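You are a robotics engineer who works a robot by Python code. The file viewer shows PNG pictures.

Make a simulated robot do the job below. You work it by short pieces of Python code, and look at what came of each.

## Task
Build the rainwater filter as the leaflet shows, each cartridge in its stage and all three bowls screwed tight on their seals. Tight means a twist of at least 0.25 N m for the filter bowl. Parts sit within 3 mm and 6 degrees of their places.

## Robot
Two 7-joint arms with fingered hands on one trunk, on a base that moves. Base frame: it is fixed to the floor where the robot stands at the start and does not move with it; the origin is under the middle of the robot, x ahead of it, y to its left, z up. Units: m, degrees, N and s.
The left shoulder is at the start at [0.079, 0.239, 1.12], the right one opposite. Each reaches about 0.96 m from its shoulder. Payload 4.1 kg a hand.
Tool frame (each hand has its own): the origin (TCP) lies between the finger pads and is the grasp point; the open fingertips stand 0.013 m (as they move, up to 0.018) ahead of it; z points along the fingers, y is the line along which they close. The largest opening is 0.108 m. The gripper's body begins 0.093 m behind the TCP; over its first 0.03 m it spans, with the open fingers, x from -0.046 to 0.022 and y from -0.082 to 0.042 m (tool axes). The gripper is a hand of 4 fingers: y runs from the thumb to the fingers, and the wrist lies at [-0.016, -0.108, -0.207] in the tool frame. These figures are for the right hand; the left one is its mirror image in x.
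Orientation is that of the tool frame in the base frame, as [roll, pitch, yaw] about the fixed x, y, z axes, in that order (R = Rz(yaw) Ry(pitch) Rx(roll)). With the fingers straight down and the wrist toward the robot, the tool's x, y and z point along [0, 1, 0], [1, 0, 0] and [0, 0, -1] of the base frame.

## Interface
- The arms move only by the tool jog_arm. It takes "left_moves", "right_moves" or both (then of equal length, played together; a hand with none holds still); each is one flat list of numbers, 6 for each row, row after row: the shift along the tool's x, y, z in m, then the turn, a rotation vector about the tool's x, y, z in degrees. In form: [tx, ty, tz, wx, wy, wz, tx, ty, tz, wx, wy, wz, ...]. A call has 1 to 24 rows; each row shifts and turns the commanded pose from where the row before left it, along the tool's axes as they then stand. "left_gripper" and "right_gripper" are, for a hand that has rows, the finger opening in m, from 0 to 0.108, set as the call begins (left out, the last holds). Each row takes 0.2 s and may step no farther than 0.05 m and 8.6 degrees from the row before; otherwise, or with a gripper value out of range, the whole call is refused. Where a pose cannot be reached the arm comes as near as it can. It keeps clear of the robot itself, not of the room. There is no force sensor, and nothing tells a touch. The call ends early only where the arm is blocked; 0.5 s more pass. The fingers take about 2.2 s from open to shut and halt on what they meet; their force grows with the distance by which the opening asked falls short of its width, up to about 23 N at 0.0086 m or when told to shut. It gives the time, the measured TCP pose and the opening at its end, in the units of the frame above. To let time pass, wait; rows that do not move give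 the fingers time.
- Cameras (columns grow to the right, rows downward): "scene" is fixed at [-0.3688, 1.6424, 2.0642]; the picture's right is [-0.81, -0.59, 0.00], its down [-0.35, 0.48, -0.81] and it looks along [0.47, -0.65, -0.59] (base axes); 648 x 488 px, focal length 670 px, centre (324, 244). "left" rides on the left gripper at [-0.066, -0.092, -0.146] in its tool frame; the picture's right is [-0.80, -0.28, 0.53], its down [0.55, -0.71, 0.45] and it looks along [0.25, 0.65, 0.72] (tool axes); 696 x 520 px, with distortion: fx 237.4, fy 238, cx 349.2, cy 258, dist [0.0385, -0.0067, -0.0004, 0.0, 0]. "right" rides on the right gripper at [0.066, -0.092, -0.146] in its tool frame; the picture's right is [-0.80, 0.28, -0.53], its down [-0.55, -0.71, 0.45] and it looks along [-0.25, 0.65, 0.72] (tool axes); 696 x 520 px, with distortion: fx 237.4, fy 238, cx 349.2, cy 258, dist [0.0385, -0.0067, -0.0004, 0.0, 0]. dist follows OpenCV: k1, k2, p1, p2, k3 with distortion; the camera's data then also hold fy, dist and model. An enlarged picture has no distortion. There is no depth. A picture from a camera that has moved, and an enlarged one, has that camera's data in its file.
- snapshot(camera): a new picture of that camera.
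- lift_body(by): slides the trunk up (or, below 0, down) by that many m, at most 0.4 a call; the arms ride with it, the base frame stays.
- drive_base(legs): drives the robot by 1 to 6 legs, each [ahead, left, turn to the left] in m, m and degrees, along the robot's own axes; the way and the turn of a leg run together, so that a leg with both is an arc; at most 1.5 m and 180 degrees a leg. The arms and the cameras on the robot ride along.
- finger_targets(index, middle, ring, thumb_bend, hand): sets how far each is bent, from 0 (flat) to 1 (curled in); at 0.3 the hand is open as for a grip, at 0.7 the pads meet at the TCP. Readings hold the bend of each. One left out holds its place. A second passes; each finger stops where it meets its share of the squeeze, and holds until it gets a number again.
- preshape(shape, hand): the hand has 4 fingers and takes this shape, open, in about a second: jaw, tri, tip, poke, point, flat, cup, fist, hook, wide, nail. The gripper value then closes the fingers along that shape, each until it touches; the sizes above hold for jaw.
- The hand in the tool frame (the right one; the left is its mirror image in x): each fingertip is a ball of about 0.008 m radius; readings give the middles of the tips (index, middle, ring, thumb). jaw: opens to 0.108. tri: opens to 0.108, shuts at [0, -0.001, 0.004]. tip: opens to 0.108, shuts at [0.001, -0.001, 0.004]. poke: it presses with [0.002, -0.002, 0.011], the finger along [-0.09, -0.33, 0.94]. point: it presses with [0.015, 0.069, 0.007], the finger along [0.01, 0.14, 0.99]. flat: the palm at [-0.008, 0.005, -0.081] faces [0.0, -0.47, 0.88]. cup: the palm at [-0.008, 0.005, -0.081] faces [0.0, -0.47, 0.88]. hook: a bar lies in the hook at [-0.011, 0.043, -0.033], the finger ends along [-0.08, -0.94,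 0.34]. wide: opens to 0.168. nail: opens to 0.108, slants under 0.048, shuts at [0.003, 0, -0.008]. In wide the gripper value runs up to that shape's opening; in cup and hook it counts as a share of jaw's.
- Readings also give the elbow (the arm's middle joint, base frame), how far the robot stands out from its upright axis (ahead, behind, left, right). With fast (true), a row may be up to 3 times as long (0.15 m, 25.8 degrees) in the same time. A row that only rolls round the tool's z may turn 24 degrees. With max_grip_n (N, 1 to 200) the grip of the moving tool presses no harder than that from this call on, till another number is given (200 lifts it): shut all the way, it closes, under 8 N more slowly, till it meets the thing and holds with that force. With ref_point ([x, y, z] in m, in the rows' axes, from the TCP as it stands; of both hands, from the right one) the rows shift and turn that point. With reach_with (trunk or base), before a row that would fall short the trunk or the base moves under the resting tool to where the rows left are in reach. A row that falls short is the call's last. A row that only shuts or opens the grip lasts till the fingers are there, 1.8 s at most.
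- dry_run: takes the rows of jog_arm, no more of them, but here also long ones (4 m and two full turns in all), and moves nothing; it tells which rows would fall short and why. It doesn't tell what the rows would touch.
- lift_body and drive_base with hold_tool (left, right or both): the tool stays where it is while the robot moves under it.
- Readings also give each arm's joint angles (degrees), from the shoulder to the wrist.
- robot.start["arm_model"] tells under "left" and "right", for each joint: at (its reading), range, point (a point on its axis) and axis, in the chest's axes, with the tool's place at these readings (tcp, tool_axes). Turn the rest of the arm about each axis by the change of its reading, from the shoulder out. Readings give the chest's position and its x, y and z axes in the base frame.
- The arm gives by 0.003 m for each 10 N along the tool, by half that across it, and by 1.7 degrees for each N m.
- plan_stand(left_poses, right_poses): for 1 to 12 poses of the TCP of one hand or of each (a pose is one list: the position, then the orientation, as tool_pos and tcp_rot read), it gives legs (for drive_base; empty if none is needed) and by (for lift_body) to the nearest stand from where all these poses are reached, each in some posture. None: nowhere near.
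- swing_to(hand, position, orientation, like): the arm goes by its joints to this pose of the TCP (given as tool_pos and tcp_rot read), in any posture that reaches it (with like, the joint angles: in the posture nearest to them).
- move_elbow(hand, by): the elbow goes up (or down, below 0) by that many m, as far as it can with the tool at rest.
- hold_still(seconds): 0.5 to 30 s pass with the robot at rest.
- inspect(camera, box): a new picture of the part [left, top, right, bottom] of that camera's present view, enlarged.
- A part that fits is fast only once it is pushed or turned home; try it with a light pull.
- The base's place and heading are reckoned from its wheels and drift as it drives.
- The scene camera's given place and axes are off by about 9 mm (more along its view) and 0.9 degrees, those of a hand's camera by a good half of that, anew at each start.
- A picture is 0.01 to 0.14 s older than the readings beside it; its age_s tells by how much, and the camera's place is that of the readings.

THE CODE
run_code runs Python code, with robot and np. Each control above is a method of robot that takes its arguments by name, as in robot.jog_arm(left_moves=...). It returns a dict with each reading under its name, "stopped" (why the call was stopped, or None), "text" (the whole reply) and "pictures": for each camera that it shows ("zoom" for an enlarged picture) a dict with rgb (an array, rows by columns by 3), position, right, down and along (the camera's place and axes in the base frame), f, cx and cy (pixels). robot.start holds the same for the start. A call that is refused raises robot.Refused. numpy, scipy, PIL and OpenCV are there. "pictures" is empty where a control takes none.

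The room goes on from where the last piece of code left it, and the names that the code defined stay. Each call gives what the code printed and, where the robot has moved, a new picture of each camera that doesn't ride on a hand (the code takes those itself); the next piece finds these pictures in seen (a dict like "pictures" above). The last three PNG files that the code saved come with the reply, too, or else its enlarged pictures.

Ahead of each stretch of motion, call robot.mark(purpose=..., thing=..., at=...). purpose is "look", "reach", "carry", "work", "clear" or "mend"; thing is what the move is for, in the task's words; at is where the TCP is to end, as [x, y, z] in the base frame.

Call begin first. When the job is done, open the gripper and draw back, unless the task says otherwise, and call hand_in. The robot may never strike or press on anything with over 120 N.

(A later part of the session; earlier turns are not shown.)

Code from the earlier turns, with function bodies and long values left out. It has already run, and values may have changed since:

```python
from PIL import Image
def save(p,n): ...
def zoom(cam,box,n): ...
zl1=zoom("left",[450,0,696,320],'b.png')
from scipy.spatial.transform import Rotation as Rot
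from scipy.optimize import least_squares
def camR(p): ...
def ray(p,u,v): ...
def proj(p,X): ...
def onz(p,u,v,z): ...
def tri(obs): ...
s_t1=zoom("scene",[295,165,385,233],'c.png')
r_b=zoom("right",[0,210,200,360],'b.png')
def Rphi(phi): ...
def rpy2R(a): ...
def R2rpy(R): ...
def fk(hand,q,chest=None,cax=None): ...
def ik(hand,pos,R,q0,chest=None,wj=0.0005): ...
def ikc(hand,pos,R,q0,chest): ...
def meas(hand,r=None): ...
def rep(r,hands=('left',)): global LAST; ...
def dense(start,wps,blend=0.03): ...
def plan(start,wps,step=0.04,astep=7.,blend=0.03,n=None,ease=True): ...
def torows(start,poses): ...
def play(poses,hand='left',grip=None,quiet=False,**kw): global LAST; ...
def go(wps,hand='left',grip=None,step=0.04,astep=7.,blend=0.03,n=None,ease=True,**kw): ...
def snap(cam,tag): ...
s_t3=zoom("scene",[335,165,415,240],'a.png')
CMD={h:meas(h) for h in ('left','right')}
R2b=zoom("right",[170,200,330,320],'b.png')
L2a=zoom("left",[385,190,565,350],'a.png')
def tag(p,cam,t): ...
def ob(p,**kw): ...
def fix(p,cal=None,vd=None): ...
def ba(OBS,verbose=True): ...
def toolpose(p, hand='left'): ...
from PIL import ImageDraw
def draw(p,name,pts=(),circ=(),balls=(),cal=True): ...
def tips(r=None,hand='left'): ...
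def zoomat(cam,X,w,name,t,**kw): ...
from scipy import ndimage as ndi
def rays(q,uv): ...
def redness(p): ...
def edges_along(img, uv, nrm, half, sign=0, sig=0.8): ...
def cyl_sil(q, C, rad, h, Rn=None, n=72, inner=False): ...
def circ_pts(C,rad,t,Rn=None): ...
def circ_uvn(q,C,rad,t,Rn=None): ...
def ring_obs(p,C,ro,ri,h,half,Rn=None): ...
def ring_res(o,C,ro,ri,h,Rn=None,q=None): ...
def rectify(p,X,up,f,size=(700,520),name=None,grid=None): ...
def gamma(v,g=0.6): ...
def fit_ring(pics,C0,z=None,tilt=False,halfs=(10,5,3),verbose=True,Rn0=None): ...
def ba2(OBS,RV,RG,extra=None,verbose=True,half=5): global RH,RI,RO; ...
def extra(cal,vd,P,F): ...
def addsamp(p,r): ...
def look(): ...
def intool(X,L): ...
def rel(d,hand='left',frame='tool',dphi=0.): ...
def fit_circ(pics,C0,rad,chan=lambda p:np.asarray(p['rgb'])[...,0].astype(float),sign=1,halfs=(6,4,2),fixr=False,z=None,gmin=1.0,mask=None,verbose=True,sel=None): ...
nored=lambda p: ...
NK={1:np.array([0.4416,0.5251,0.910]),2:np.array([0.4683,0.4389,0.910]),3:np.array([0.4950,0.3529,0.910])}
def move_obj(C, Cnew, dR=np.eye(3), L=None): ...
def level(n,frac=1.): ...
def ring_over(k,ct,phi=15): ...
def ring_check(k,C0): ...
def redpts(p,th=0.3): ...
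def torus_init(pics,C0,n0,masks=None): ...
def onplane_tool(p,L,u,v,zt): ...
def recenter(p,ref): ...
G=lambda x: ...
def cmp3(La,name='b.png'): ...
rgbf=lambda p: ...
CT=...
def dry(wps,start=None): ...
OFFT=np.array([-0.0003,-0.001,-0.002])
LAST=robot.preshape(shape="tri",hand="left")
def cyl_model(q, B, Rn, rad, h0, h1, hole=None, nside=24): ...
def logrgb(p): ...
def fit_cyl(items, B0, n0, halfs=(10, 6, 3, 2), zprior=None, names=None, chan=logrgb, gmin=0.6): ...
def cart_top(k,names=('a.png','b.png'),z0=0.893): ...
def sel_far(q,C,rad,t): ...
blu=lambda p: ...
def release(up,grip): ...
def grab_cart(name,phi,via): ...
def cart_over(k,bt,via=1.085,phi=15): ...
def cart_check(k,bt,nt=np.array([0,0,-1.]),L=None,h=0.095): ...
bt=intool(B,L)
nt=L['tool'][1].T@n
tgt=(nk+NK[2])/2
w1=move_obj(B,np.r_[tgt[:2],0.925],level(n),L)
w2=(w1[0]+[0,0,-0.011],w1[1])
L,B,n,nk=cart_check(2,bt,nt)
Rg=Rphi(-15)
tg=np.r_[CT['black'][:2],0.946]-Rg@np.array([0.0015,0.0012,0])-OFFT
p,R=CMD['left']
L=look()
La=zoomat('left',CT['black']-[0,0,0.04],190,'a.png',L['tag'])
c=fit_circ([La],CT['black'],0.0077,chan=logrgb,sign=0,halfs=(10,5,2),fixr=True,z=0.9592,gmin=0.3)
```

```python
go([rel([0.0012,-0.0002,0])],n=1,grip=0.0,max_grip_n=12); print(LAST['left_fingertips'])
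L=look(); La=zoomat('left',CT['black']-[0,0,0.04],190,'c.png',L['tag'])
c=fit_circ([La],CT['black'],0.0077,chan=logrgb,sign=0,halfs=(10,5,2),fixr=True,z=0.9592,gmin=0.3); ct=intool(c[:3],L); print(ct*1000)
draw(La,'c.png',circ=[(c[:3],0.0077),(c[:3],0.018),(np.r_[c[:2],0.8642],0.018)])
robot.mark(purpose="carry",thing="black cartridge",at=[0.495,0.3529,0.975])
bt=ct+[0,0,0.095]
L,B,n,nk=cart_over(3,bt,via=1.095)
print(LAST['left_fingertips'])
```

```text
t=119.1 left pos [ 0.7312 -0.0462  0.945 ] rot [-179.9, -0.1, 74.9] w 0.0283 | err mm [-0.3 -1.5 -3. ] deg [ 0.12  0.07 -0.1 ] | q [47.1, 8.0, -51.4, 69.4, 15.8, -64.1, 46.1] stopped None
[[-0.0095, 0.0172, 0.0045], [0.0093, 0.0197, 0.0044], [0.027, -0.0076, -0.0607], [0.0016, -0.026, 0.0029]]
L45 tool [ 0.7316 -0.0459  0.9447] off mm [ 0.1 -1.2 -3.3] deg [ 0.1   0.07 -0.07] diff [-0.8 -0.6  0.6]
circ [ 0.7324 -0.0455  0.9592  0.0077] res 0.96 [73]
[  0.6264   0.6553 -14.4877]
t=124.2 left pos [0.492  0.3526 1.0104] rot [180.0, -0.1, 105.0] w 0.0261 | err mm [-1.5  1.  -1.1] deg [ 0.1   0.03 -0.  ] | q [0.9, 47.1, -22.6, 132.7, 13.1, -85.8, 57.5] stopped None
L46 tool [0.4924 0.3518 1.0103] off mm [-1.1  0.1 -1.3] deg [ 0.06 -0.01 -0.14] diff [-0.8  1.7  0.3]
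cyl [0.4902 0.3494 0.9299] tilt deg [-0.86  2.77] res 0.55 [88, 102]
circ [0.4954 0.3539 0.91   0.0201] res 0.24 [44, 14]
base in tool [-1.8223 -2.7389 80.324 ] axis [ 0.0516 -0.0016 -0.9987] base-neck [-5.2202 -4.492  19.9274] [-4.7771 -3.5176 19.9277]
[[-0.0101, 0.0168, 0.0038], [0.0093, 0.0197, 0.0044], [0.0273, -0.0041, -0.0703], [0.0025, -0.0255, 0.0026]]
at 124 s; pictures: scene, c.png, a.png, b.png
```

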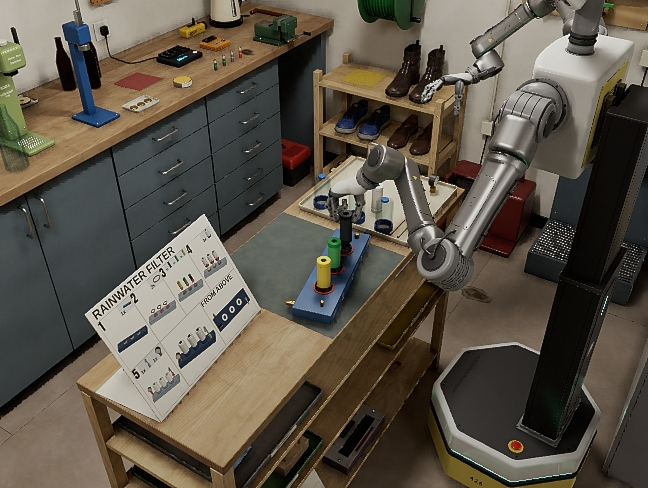

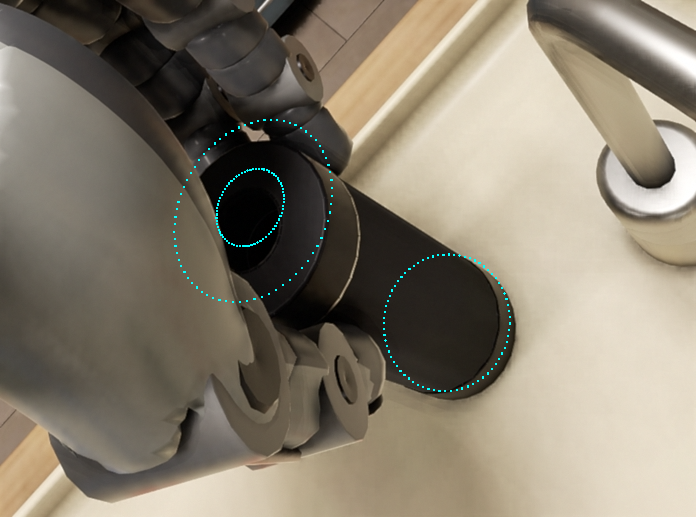

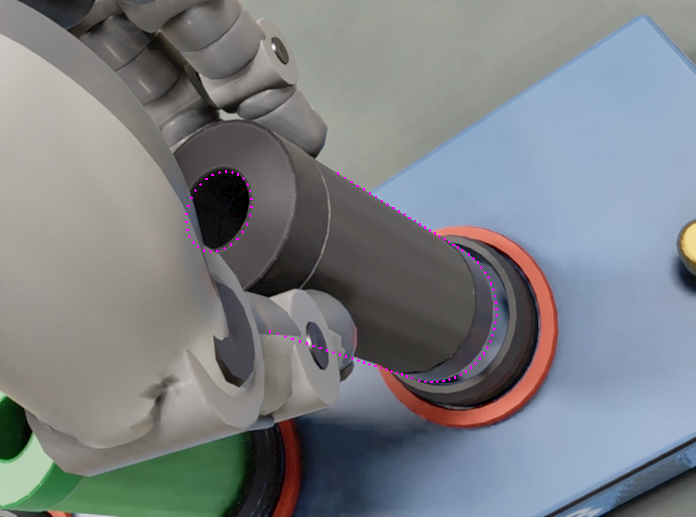

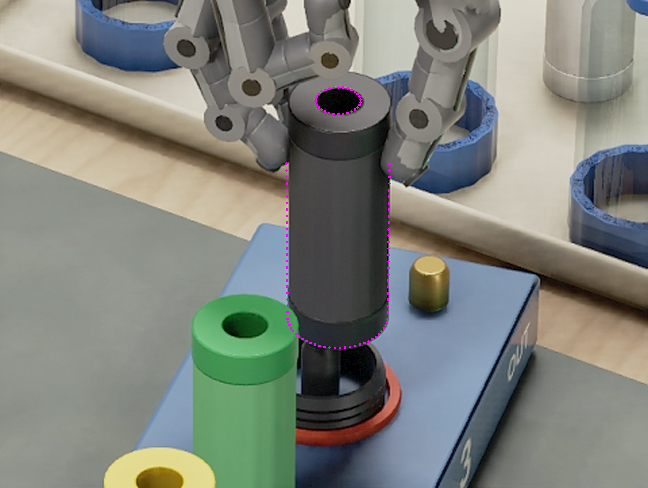

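```python
bt=intool(B,L); nt=L['tool'][1].T@n; tgt=(nk+NK[3])/2
go([move_obj(B,np.r_[tgt[:2],0.924],level(n),L)],step=0.005,astep=2)
L,B,n,nk=cart_check(3,bt,nt)
Lb=zoomat('left',B,100,'c.png',L['tag']); draw(gamma(Lb,0.5),'c.png',circ=[(B,0.018),(NK[3],0.0201)])
```

```text
t=125.5 left pos [0.4995 0.3518 1.0046] rot [-179.8, -3.1, 104.9] w 0.0261 | err mm [-0.2  0.1 -1. ] deg [ 0.17  0.14 -0.09] | q [3.1, 46.5, -25.1, 130.9, 11.2, -87.8, 57.0] stopped None
L47 tool [0.499  0.351  1.0044] off mm [-0.7 -0.8 -1.2] deg [ 0.18  0.14 -0.12] diff [0.9 1.7 0.4]
cyl [0.4958 0.3529 0.9235] tilt deg [ 0.05 -0.09] res 0.59 [90, 98]
circ [0.4954 0.3532 0.91   0.0201] res 0.28 [53, 25]
base in tool [-1.6454 -2.3226 80.8927] axis [ 0.0526 -0.003  -0.9986] base-neck [ 0.402  -0.3034 13.5394] [ 0.828   0.0425 13.5397]
at 125 s; pictures: scene, a.png, b.png, c.png
```

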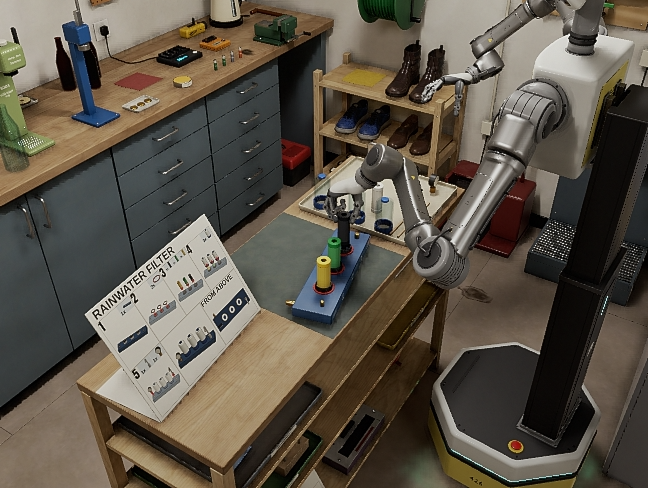

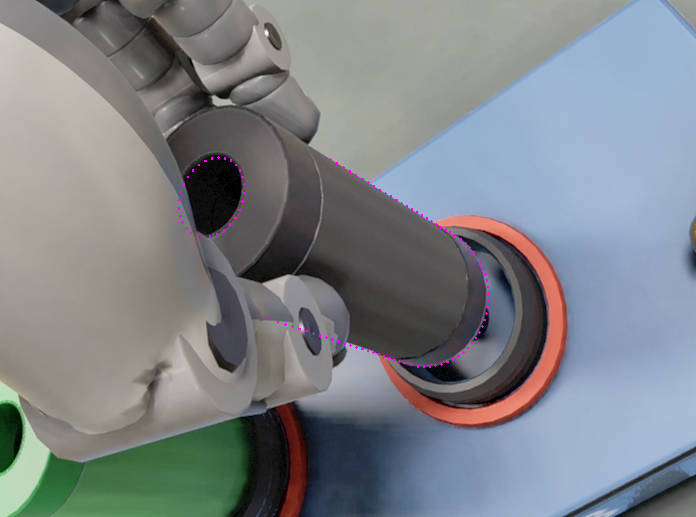

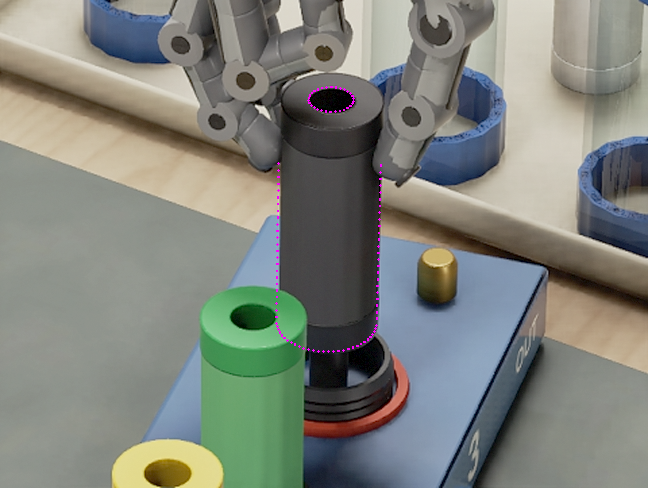

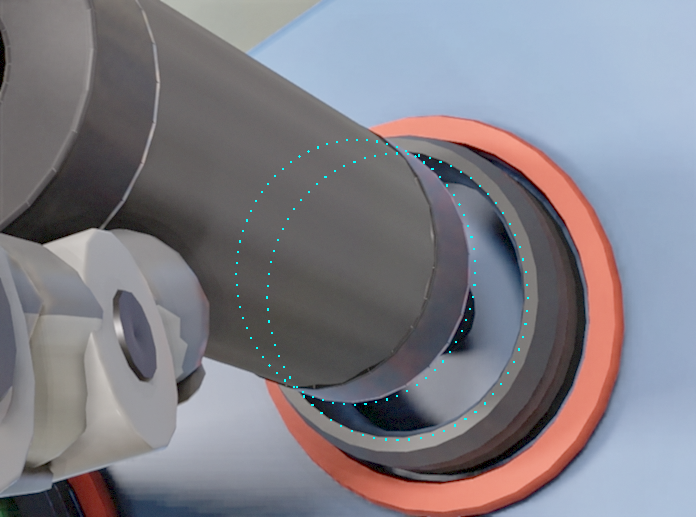

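```python
robot.mark(purpose="work",thing="black cartridge, press home",at=[0.499,0.351,0.974])
go([rel([-0.0003,0.0001,-0.0342],frame='base')],step=0.005)
cart_top(3);
```

```text
t=127.8 left pos [0.4991 0.3512 0.9739] rot [-179.9, -3.1, 104.9] w 0.0268 | err mm [-0.3 -0.6  2.5] deg [ 0.2   0.04 -0.1 ] | q [1.4, 45.0, -26.6, 126.9, 8.1, -83.2, 56.8] stopped None
L48 tool [0.4993 0.3513 0.9738] off mm [-0.1 -0.5  2.4] deg [ 0.21  0.03 -0.1 ] diff [-0.4 -0.2  0.2]
cyl [0.4959 0.3533 0.8942] tilt deg [-0.04  0.02] res 0.43 [57, 100]
top in tool [  3.7001  -2.8243 -15.1826] scene row -54.84 mm
at 128 s; pictures: scene, a.png, b.png
```

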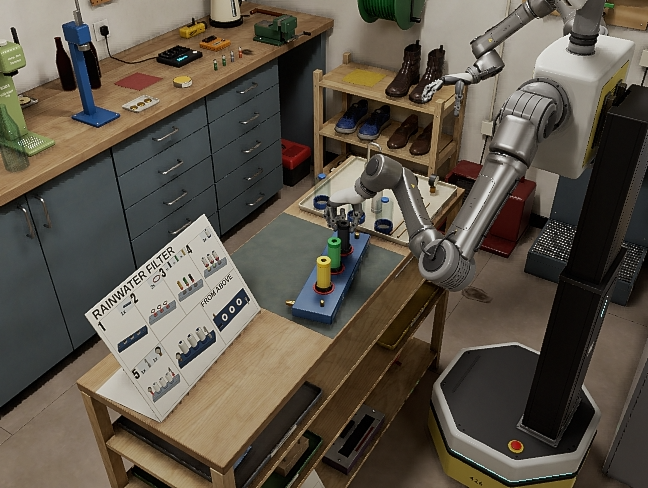

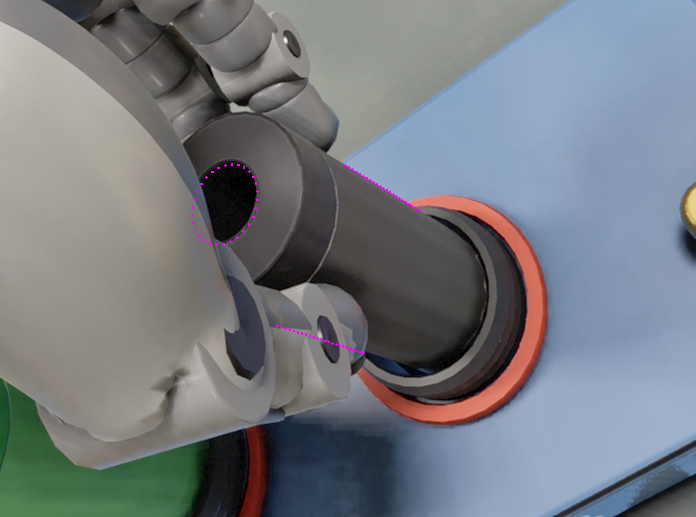

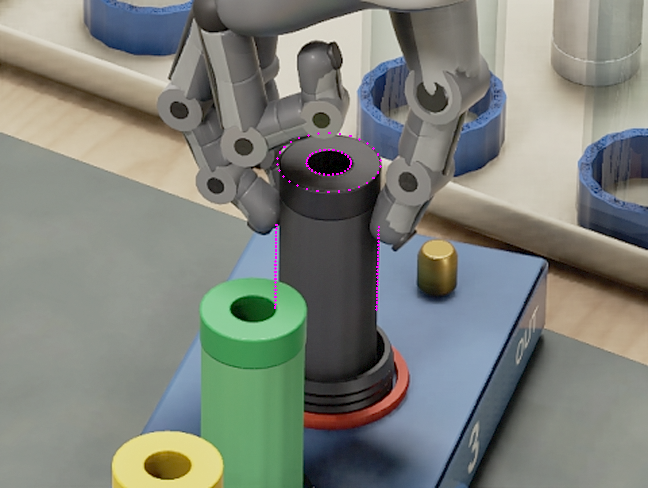

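```python
BW={'A':np.array([0.7129,0.1586]),'B':np.array([0.575,0.1651]),'C':np.array([0.4772,0.1583])}
def dryraw(poses):
    t=robot.dry_run(left_moves=torows(CMD['left'],poses))['text']; return t.split('\n')[0]
p,R=CMD['left']
for phg,ph0 in ((50,60),(60,80),(70,100),(-50,40)):
    pre=[(np.r_[p[:2],1.04],Rphi(15)),(np.r_[BW['C'],1.04],Rphi(phg)),(np.r_[BW['C'],0.957],Rphi(phg)),(np.r_[BW['C'],1.10],Rphi(phg)),(np.r_[NK[3][:2],1.10],Rphi(ph0)),(np.r_[NK[3][:2],0.995],Rphi(ph0))]
    tw=[(np.r_[NK[3][:2],0.995],Rphi(ph0-30*i)) for i in range(1,15)]
    print(phg,ph0,dryraw(pre+tw))
```

```text
50 60 every row is in reach
60 80 every row is in reach
70 100 left hand would fall short: row 2, 3, 4, 5, 6 (row 2: joint 6, 7 at its end (1 is at the shoulder); short by 0.01 m and 3.0 degrees; another posture of the arm reaches the last pose; with reach_with the robot looks for a place from which the rows are in reach)
-50 40 every row is in reach
at 128 s; pictures: scene
```

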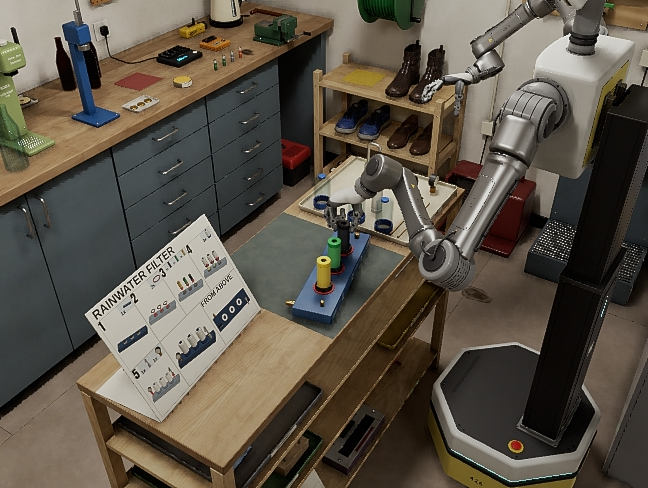

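```python
robot.mark(purpose="clear",thing="black cartridge",at=[0.499,0.351,1.03])
release(0.005,0.05)
robot.mark(purpose="reach",thing="first filter bowl",at=[0.4772,0.1583,0.957])
def to_bowl(name,phi,via=1.035,z=0.985):
    Rg=Rphi(phi); tg=np.r_[BW[name],z]-Rg@np.array([0.0012,0.001,0])-OFFT
    p,R=CMD['left']
    go([(np.r_[p[:2],via],R),(np.r_[tg[:2],via],Rg),(tg,Rg)],blend=[0.02,0.03],grip=0.072); print(LAST['left_fingertips'])
    return bowl_look(name)
def bowl_look(name):
    L=look(); top=np.r_[BW[name],0.9748]; La=zoomat('left',top-[0,0,0.05],220,'a.png',L['tag'])
    c=fit_circ([La],top-[0,0,0.001],0.011,chan=logrgb,sign=0,halfs=(10,5,2),z=0.974,gmin=0.3); print(intool(c[:3],L)*1000,intool(top,L)*1000)
    draw(La,'a.png',circ=[(c[:3],c[3]),(np.r_[BW[name],0.8642],0.029),(np.r_[BW[name],0.882],0.029),(np.r_[BW[name],0.962],0.028)])
    return L,La,c
L,La,c=to_bowl('C',50)
Ra=zoomat('right',np.r_[BW['C'],0.93],130,'b.png','R2',circ=[(np.r_[BW['C'],0.8642],0.029),(np.r_[BW['C'],0.882],0.029),(np.r_[BW['C'],0.962],0.028)])
Sa=zoomat('scene',NK[2]+[0,0,0.04],120,'c.png','s')
```

```text
t=133.3 left pos [0.4789 0.1578 0.9863] rot [180.0, -0.2, 139.7] w 0.0704 | err mm [ 1.1  0.  -0.7] deg [ 0.13  0.15 -0.3 ] | q [59.0, 42.8, -94.5, 131.4, 36.8, -112.4, 153.9] stopped None
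[[-0.0091, 0.0435, 0.0036], [0.0084, 0.043, 0.005], [0.0269, -0.0085, -0.0603], [0.0051, -0.0443, 0.0029]]
L49 tool [0.4793 0.1579 0.986 ] off mm [ 1.6  0.2 -1. ] deg [ 0.14  0.08 -0.25] diff [-0.9 -0.3  0.7]
circ [0.4784 0.1601 0.974  0.0113] res 0.47 [90]
[ 2.0307  1.0416 11.9664] [ 1.8398 -1.1042 11.164 ]
at 133 s; pictures: scene, a.png, b.png, c.png
```

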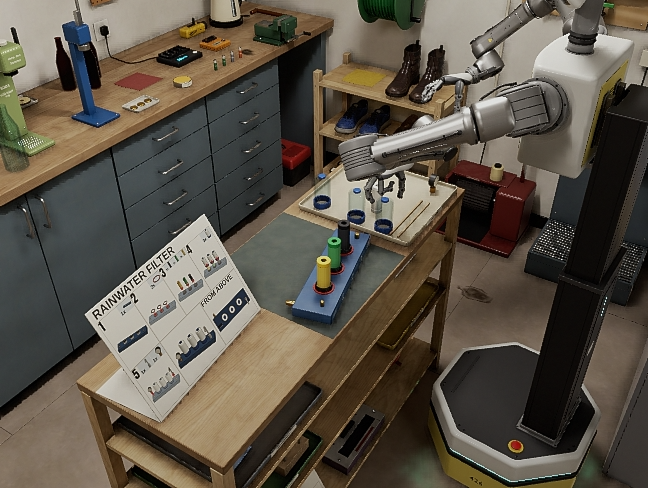

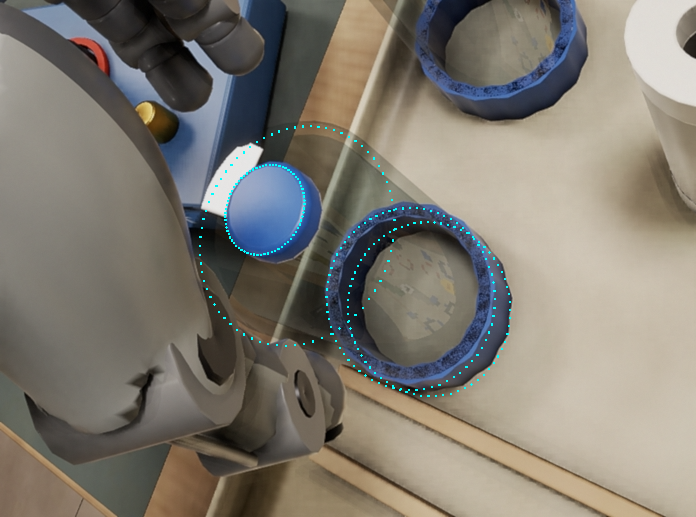

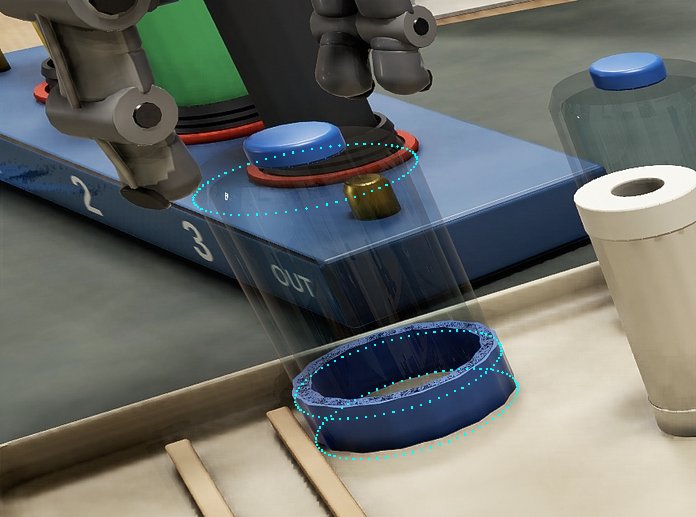

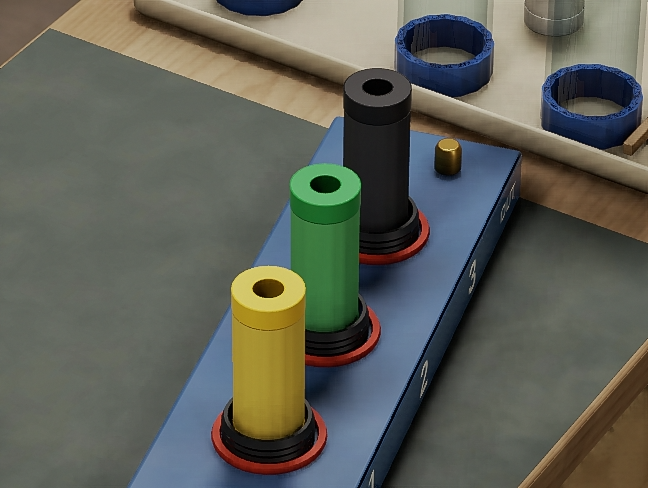

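```python
BD=np.array([0.0287,0.0238,0.018,0.0113,0.110])  # collar ro, ri, h, button r, button h
def bowl_model(q,B,Rn,D=None,parts='obtiTB'):
    ro,ri,hc,rb,hb=BD if D is None else D
    ax=Rn[:,2]; v=q['position']-B; vp=v-ax*(v@ax); Dd=np.linalg.norm(vp); e1=vp/Dd; e2=np.cross(ax,e1); P=[];Tn=[];lab=[]
    def arc(r_,h,t0,t1,n,l):
        for t in np.linspace(t0,t1,n):
            e=e1*np.cos(t)+e2*np.sin(t); P.append(B+ax*h+r_*e);Tn.append(np.cross(ax,e));lab.append(l)
    a=np.arccos(ro/Dd)
    if 'o' in parts: arc(ro,0,-a,a,40,'o')
    if 't' in parts: arc(ro,hc,a,2*np.pi-a,40,'t')
    if 'b' in parts: arc(ri,0,np.pi-0.8,np.pi+0.8,16,'b')
    if 'i' in parts: arc(ri,hc,0,2*np.pi,40,'i')
    if 'B' in parts: arc(rb,hb,np.pi-1.7,np.pi+1.7,30,'B')
    if 'T' in parts: arc(rb,hb-0.0065,-1.3,1.3,20,'T')
    P=np.array(P);Tn=np.array(Tn); uv=proj(q,P); tg=proj(q,P+1e-4*Tn)-uv; nr=np.stack([tg[:,1],-tg[:,0]],1); nr/=np.linalg.norm(nr,axis=1)[:,None]
    return uv,nr
def smooth(p): return ndi.gaussian_filter(logrgb(p),(0.8,0.8,0))
def fit_bowl(items,B0,n0,halfs=(10,6,3,2),names=None,dims=False,upright=False,quiet=False):
    global BD
    x=np.r_[B0,n0[0]/n0[2],n0[1]/n0[2],BD]; Q=[fix(it[0]) for it in items]; IM=[smooth(it[0]) for it in items]
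    RN=lambda x:np.eye(3) if upright else level([x[3],x[4],1]).T
    nfree=10 if dims else 5
    for half in halfs:
        O=[]
        for q,im,it in zip(Q,IM,items):
            uv,nr=bowl_model(q,x[:3],RN(x),x[5:],it[1]); e,ok,g=edges_along(im,uv,nr,half); O.append((e,ok&(g>0.6),g))
        def res(y):
            z=x.copy(); z[:nfree]=y; out=[]
            for q,it,(e,ok,g) in zip(Q,items,O):
                uv,nr=bowl_model(q,z[:3],RN(z),z[5:],it[1]); out.append(((e-uv)*nr).sum(1)[ok])
            return np.concatenate(out)
        s=least_squares(res,x[:nfree],loss='cauchy',f_scale=max(0.8,half/5),x_scale=([.001]*3+[.01]*2+[.001]*5)[:nfree]); x[:nfree]=s.x
    if dims: print('dims',np.round(x[5:],4))
    if not quiet: print('bowl',np.round(x[:3],4),'tilt deg',np.round(np.degrees(x[3:5]),2),'res',round(np.median(np.abs(s.fun)),2),[int(o[1].sum()) for o in O])
    if names:
        for q,it,nm in zip(Q,items,names):
            if not nm: continue
            im=Image.fromarray(G(np.asarray(it[0]['rgb']))); d=ImageDraw.Draw(im); uv,_=bowl_model(q,x[:3],RN(x),x[5:],it[1])
            for a in uv-.5: d.ellipse([a[0]-.8,a[1]-.8,a[0]+.8,a[1]+.8],fill=(255,0,255))
            im.save(nm)
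    return x[:3],RN(x)[:,2],x[5:],sum(np.minimum(o[2]*o[1],3).sum() for o in O)
o1=fit_bowl([(p_,'obtiTB') for p_ in (s_t1,s_t3,L2a,zl1)],np.r_[BW['B'],0.8642],[0,0,1.],halfs=(5,3,2),dims=True,upright=True,names=['a.png',None,'b.png',None])
o2=fit_bowl([(p_,'obtiTB') for p_ in (r_b,R2b,L2a)],np.r_[BW['A'],0.8642],[0,0,1.],halfs=(5,3,2),dims=True,upright=True)
BD=(o1[2]+o2[2])/2
o3=fit_bowl([(La,'obtiTB'),(Sa,'obti')],np.r_[BW['C'],0.8642],[0,0,1.],halfs=(8,5,3,2),names=['c.png',None]); print(intool(o3[0]+o3[1]*0.09,L)*1000)
```

```text
dims [0.0287 0.0236 0.0195 0.0117 0.1106]
bowl [0.575  0.1651 0.8646] tilt deg [-66101.48  50607.81] res 0.29 [186, 186, 160, 186]
dims [0.0287 0.0238 0.0193 0.0117 0.111 ]
bowl [0.7132 0.1587 0.8644] tilt deg [ -2017.73 -18017.58] res 0.41 [185, 186, 168]
bowl [0.4786 0.1586 0.8644] tilt deg [0.19 0.15] res 0.7 [186, 136]
[ 0.8263  0.3746 31.571 ]
at 133 s; pictures: a.png, b.png, c.png
```

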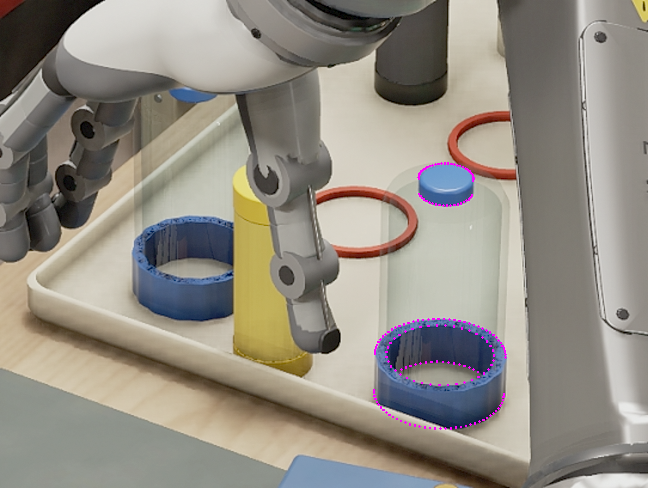

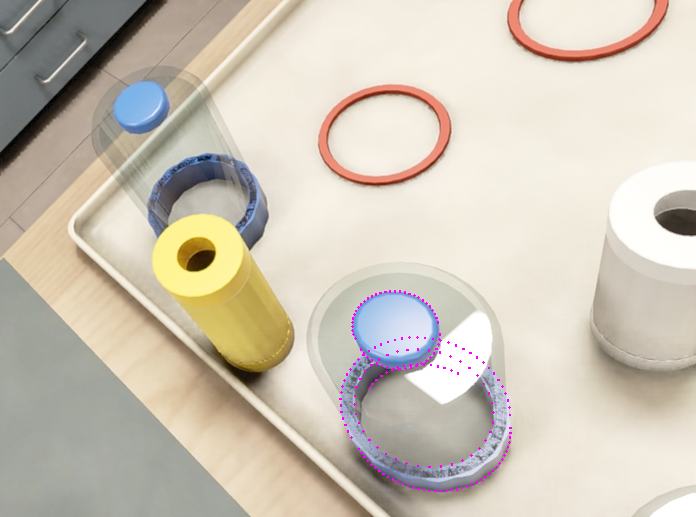

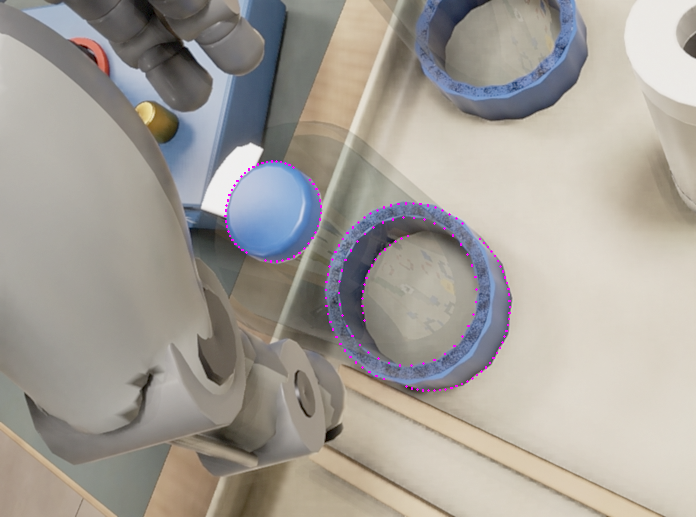

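```python
def bowl_check(k,bt,nt=np.array([0,0,-1.]),L=None,lp='obtiTB',sp='otiTB',search=True):
    L=L or look(); P,R=L['tool']; B0=P+R@bt
    La=zoomat('left',B0+[0,0,0.045],220,'a.png',L['tag']); Sa=zoomat('scene',B0+[0,0,0.045],95,'b.png','s')
    items=[(La,lp),(Sa,sp)]; best=None
    for dx,dy in ([(0,0),(0.004,0),(-0.004,0),(0,0.004),(0,-0.004)] if search else [(0,0)]):
        o=fit_bowl(items,B0+R@[dx,dy,0],R@nt,halfs=(10,6,3,2),quiet=True)
        if best is None or o[3]>best[3]: best=o
    B,n,_,_=fit_bowl(items,best[0],best[1],halfs=(3,2),names=['a.png','b.png'])
    print('base in tool',intool(B,L)*1000,'axis',R.T@n,'base-neck',(B-NK[k])*1000)
    L['La'],L['Sa']=La,Sa
    return L,B,n
go([rel([-0.0003,-0.0005,0.0295])],step=0.015)
go([rel([0,0,0])],n=1,grip=0.0,max_grip_n=15); print(LAST['left_fingertips'])
L=look(); bt=np.array([0.001,0.0005,L['tool'][0][2]-0.8644])
robot.mark(purpose="carry",thing="first filter bowl",at=[0.495,0.3529,1.0])
def bowl_over(k,bt,phi,via=1.11):
    p,R=CMD['left']; Rg=Rphi(phi); tg=np.r_[NK[k][:2],0.998]-Rg@bt-np.array([0.0005,0,-0.0015])
    go([(np.r_[p[:2],via],R),(np.r_[tg[:2],via],Rg),(tg,Rg)],blend=[0.03,0.015]); print(LAST['left_fingertips'])
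    return bowl_check(k,bt)
L,B,n=bowl_over(3,bt,60)
```

```text
t=134.4 left pos [0.4788 0.1577 0.9553] rot [179.9, -0.3, 139.7] w 0.0704 | err mm [ 1.1  0.5 -2.2] deg [ 0.27  0.16 -0.3 ] | q [56.7, 41.2, -96.4, 127.5, 33.4, -110.1, 153.4] stopped None
t=135.7 left pos [0.479  0.1577 0.9555] rot [180.0, -0.2, 139.7] w 0.051 | err mm [ 1.3  0.5 -2. ] deg [ 0.13  0.15 -0.3 ] | q [56.7, 41.3, -96.4, 127.5, 33.3, -110.0, 153.5] stopped None
[[-0.0087, 0.0336, 0.0046], [0.0081, 0.0328, 0.0036], [0.0271, -0.0068, -0.06], [0.0033, -0.0344, 0.0026]]
L50 tool [0.4792 0.1576 0.9555] off mm [ 1.6  0.4 -2. ] deg [ 0.13  0.16 -0.31] diff [-0.5  0.3  0. ]
t=139.2 left pos [0.4929 0.353  1.0906] rot [180.0, -0.4, 150.0] w 0.0484 | err mm [-2.2  1.   0. ] deg [0.2  0.35 0.  ] | q [51.6, 74.6, -74.7, 140.6, 42.8, -105.5, 138.7] stopped None
[[-0.0102, 0.0312, 0.0043], [0.0104, 0.0327, 0.0039], [0.0275, -0.0044, -0.0715], [0.0033, -0.0344, 0.0026]]
L51 tool [0.4926 0.3526 1.0898] off mm [-2.5  0.6 -0.8] deg [ 0.13  0.35 -0.02] diff [0.6 0.9 1.7]
bowl [0.4929 0.3525 0.9977] tilt deg [-0.87  0.8 ] res 0.6 [168, 155]
base in tool [-0.8671  0.2406 92.0386] axis [ 0.0266  0.0033 -0.9996] base-neck [-2.0986 -0.3562 87.7282]
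at 139 s; pictures: scene, a.png, b.png
```

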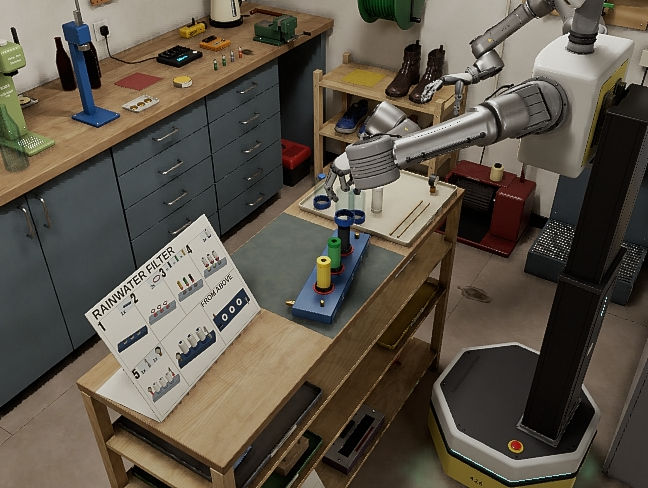

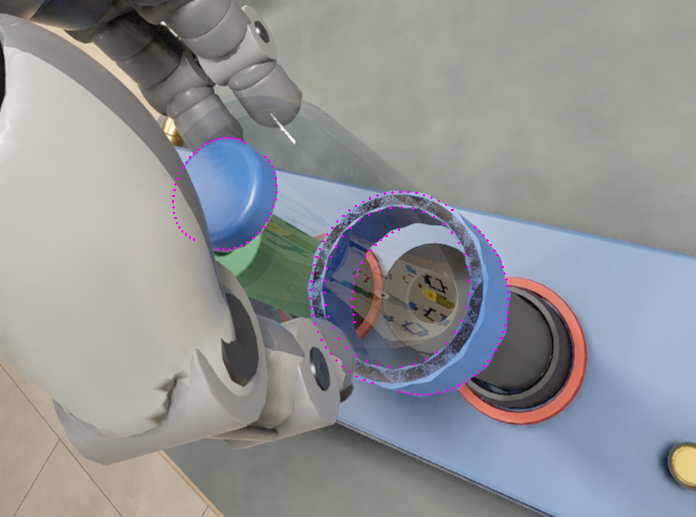

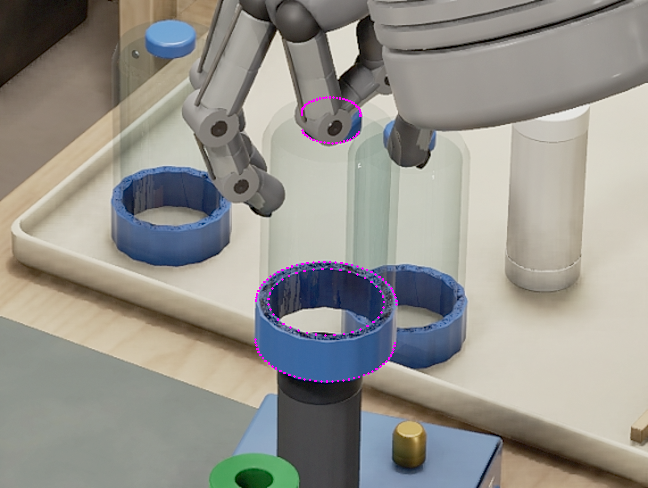

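```python
bt=intool(B,L); nt=L['tool'][1].T@n
w1=move_obj(B,np.r_[NK[3][:2]-[0.0007,0],0.993],level(n),L); w2=(w1[0]+[0,0,-0.079],w1[1])
go([w1,w2],step=0.014,blend=0.003); print(LAST['left_fingertips'])
L,B,n=bowl_check(3,bt,nt,lp='otiTB')
Ra=zoomat('right',NK[3]+[0,0,0.005],60,'c.png','R2')
```

```text
t=141.3 left pos [0.4972 0.3495 1.0043] rot [179.8, -1.2, 149.9] w 0.0484 | err mm [-0.7 -1.5 -2.5] deg [-0.03  0.07 -0.1 ] | q [46.7, 68.2, -80.9, 132.3, 33.3, -101.8, 139.7] stopped None
[[-0.0102, 0.0312, 0.0043], [0.0094, 0.0323, 0.0041], [0.0275, -0.0044, -0.0715], [0.0033, -0.0344, 0.0026]]
L52 tool [0.4979 0.3494 1.0047] off mm [-0.1 -1.6 -2.2] deg [ 0.05  0.02 -0.09] diff [-1.3  0.2 -0.8]
bowl [0.497  0.3505 0.9128] tilt deg [-0.12  0.02] res 0.71 [131, 111]
base in tool [-0.6317  0.0829 91.9244] axis [ 0.0229  0.0043 -0.9997] base-neck [ 2.0213 -2.3685  2.7603]
at 141 s; pictures: scene, a.png, b.png, c.png
```

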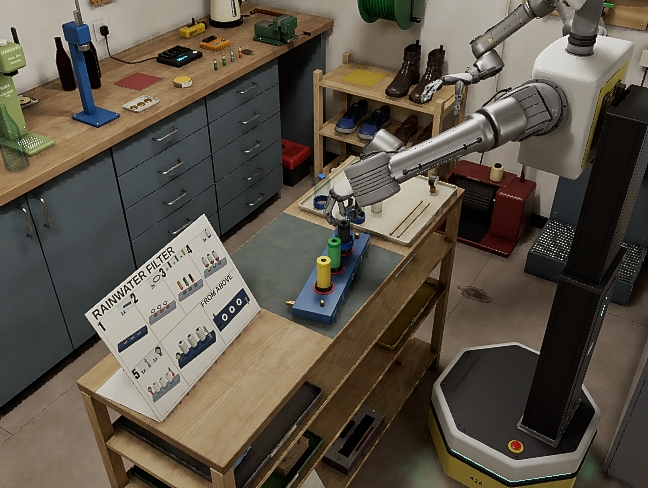

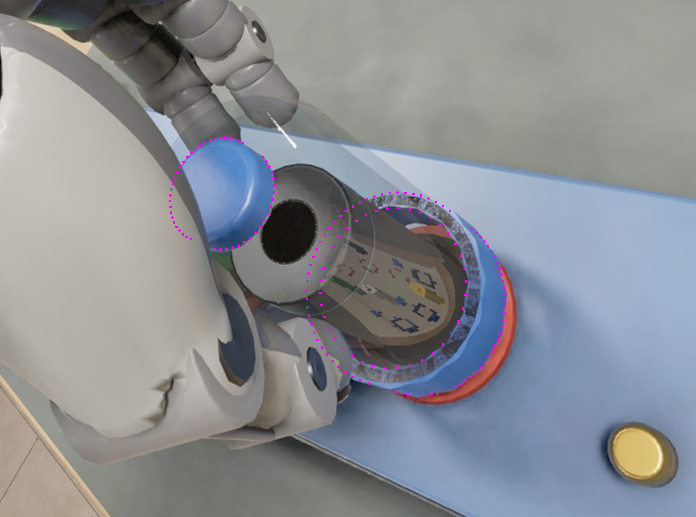

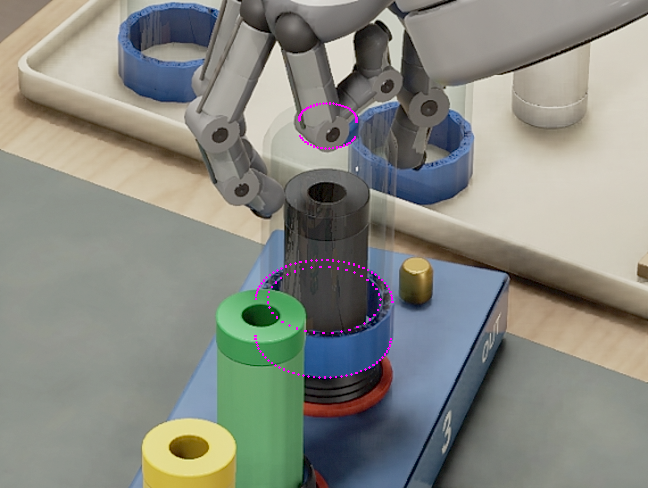

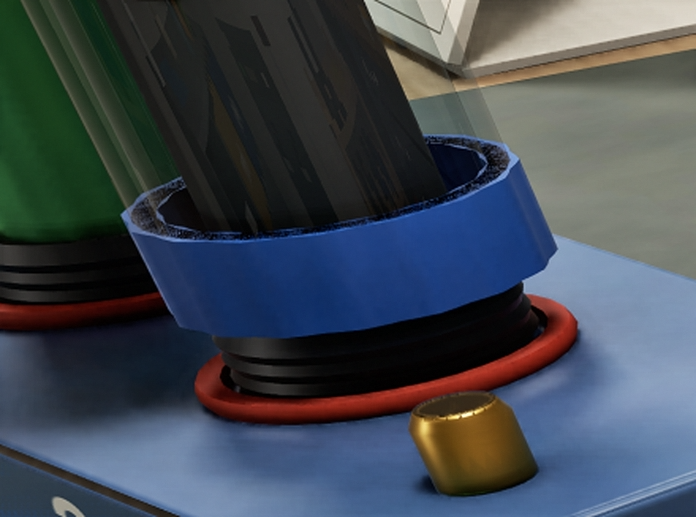

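```python
p,R=CMD['left']; d=np.array([-0.0018,0.0021,0])
go([(p+d,R),(p+d+[0,0,-0.010],R)],step=0.003,blend=0.001); print(LAST['left_fingertips'])
L,B,n=bowl_check(3,bt,nt,lp='otiTB')
Ra=zoomat('right',NK[3]+[0,0,0.005],60,'c.png','R2')
```

```text
t=143.0 left pos [0.4963 0.3524 1.0014] rot [179.5, -1.1, 149.9] w 0.0489 | err mm [ 0.2 -0.7  4.6] deg [ 0.18 -0.17 -0.11] | q [46.0, 68.2, -81.0, 131.8, 32.3, -101.2, 139.6] stopped None
[[-0.009, 0.0317, 0.0042], [0.0087, 0.0331, 0.0029], [0.0275, -0.0044, -0.0715], [0.0037, -0.0329, 0.0029]]
L53 tool [0.4967 0.3522 1.0014] off mm [ 0.6 -0.9  4.6] deg [ 0.2  -0.15 -0.07] diff [-0.9  0.4 -0. ]
bowl [0.4954 0.3532 0.9098] tilt deg [0.25 0.71] res 0.7 [132, 97]
base in tool [-0.1087 -0.6054 91.6427] axis [ 0.0221  0.0217 -0.9995] base-neck [ 0.3724  0.315  -0.2134]
at 143 s; pictures: scene, a.png, b.png, c.png
```

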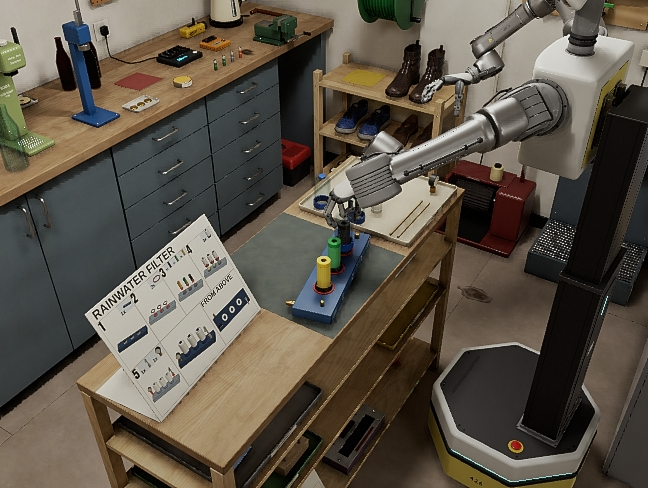

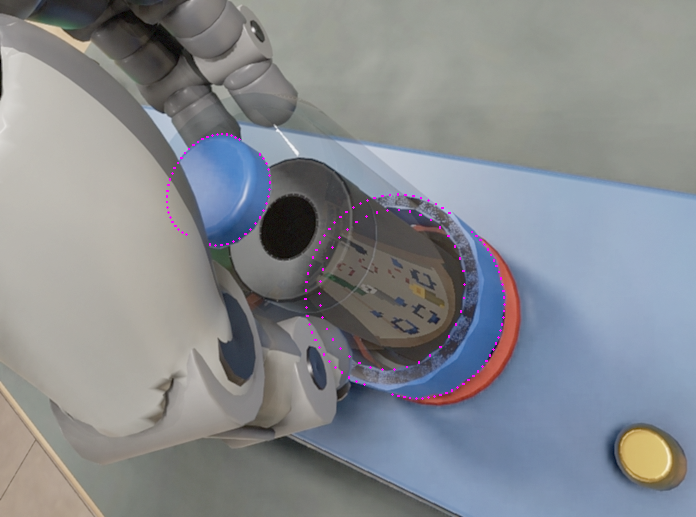

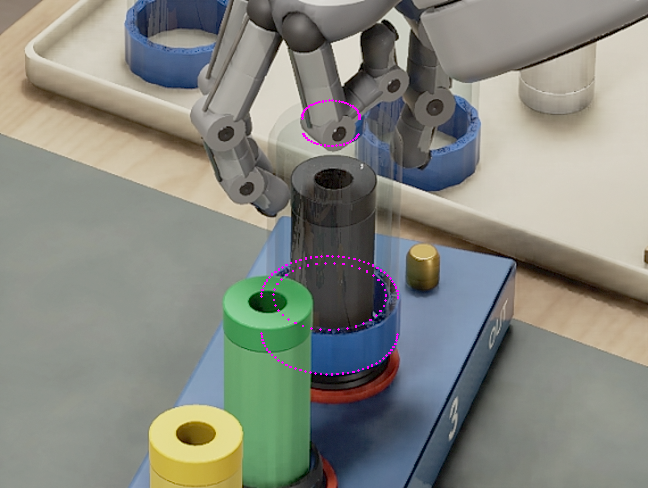

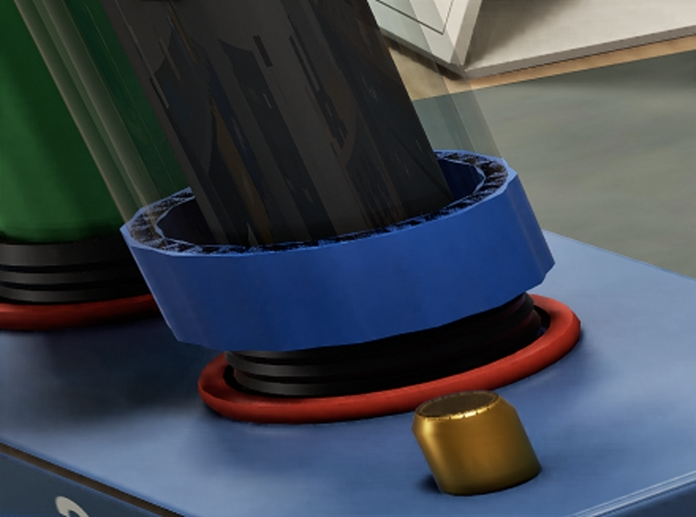

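```python
def phi_of(R): return np.degrees(np.arctan2(R[1,1],R[0,1]))
def twist(axis_xy,deg,dz=0.,rate=8.,shift=(0,0),dz0=0.,**kw):
    p,R=CMD['left']; n=max(int(np.ceil(abs(deg)/rate))+1,2); w=np.ones(n); w[0]=w[-1]=0.5; s=np.cumsum(w)/w.sum(); a=np.r_[axis_xy,0]; poses=[]
    for i,x in enumerate(s):
        Rz=Rot.from_euler('z',-deg*x,degrees=True).as_matrix(); f=min(1,(i+1)/2)
        poses.append((a+Rz@(p-a)+np.r_[np.array(shift)*f,dz*x+dz0*f],Rz@R))
    return play(poses,**kw)
robot.mark(purpose="work",thing="first filter bowl, screw on",at=[0.495,0.3529,0.99])
AX=NK[3][:2]-np.array([0.0004,-0.0007])
twist(AX,48,dz0=0.0035); print(LAST['left_fingertips'])
L,B,n=bowl_check(3,bt,nt,lp='otiTB')
Ra=zoomat('right',NK[3]+[0,0,0.005],60,'c.png','R2')
```

```text
t=144.9 left pos [0.4965 0.3522 1.0009] rot [179.6, -1.3, 101.9] w 0.0489 | err mm [1.2 0.  0.6] deg [ 0.17 -0.11 -0.11] | q [43.4, 81.7, -88.3, 132.3, 9.4, -62.6, 104.7] stopped None
[[-0.009, 0.0317, 0.0042], [0.0087, 0.0331, 0.0029], [0.0275, -0.0044, -0.0715], [0.0037, -0.0329, 0.0029]]
L54 tool [0.4969 0.3521 1.0006] off mm [ 1.6 -0.1  0.3] deg [ 0.2  -0.18 -0.14] diff [-0.8  0.3  0.6]
bowl [0.4963 0.3538 0.9097] tilt deg [ 0.37 -0.13] res 0.85 [130, 106]
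base in tool [-0.2611 -0.9703 90.9555] axis [ 0.0193  0.014  -0.9997] base-neck [ 1.3036  0.901  -0.3411]
at 145 s; pictures: scene, a.png, b.png, c.png
```

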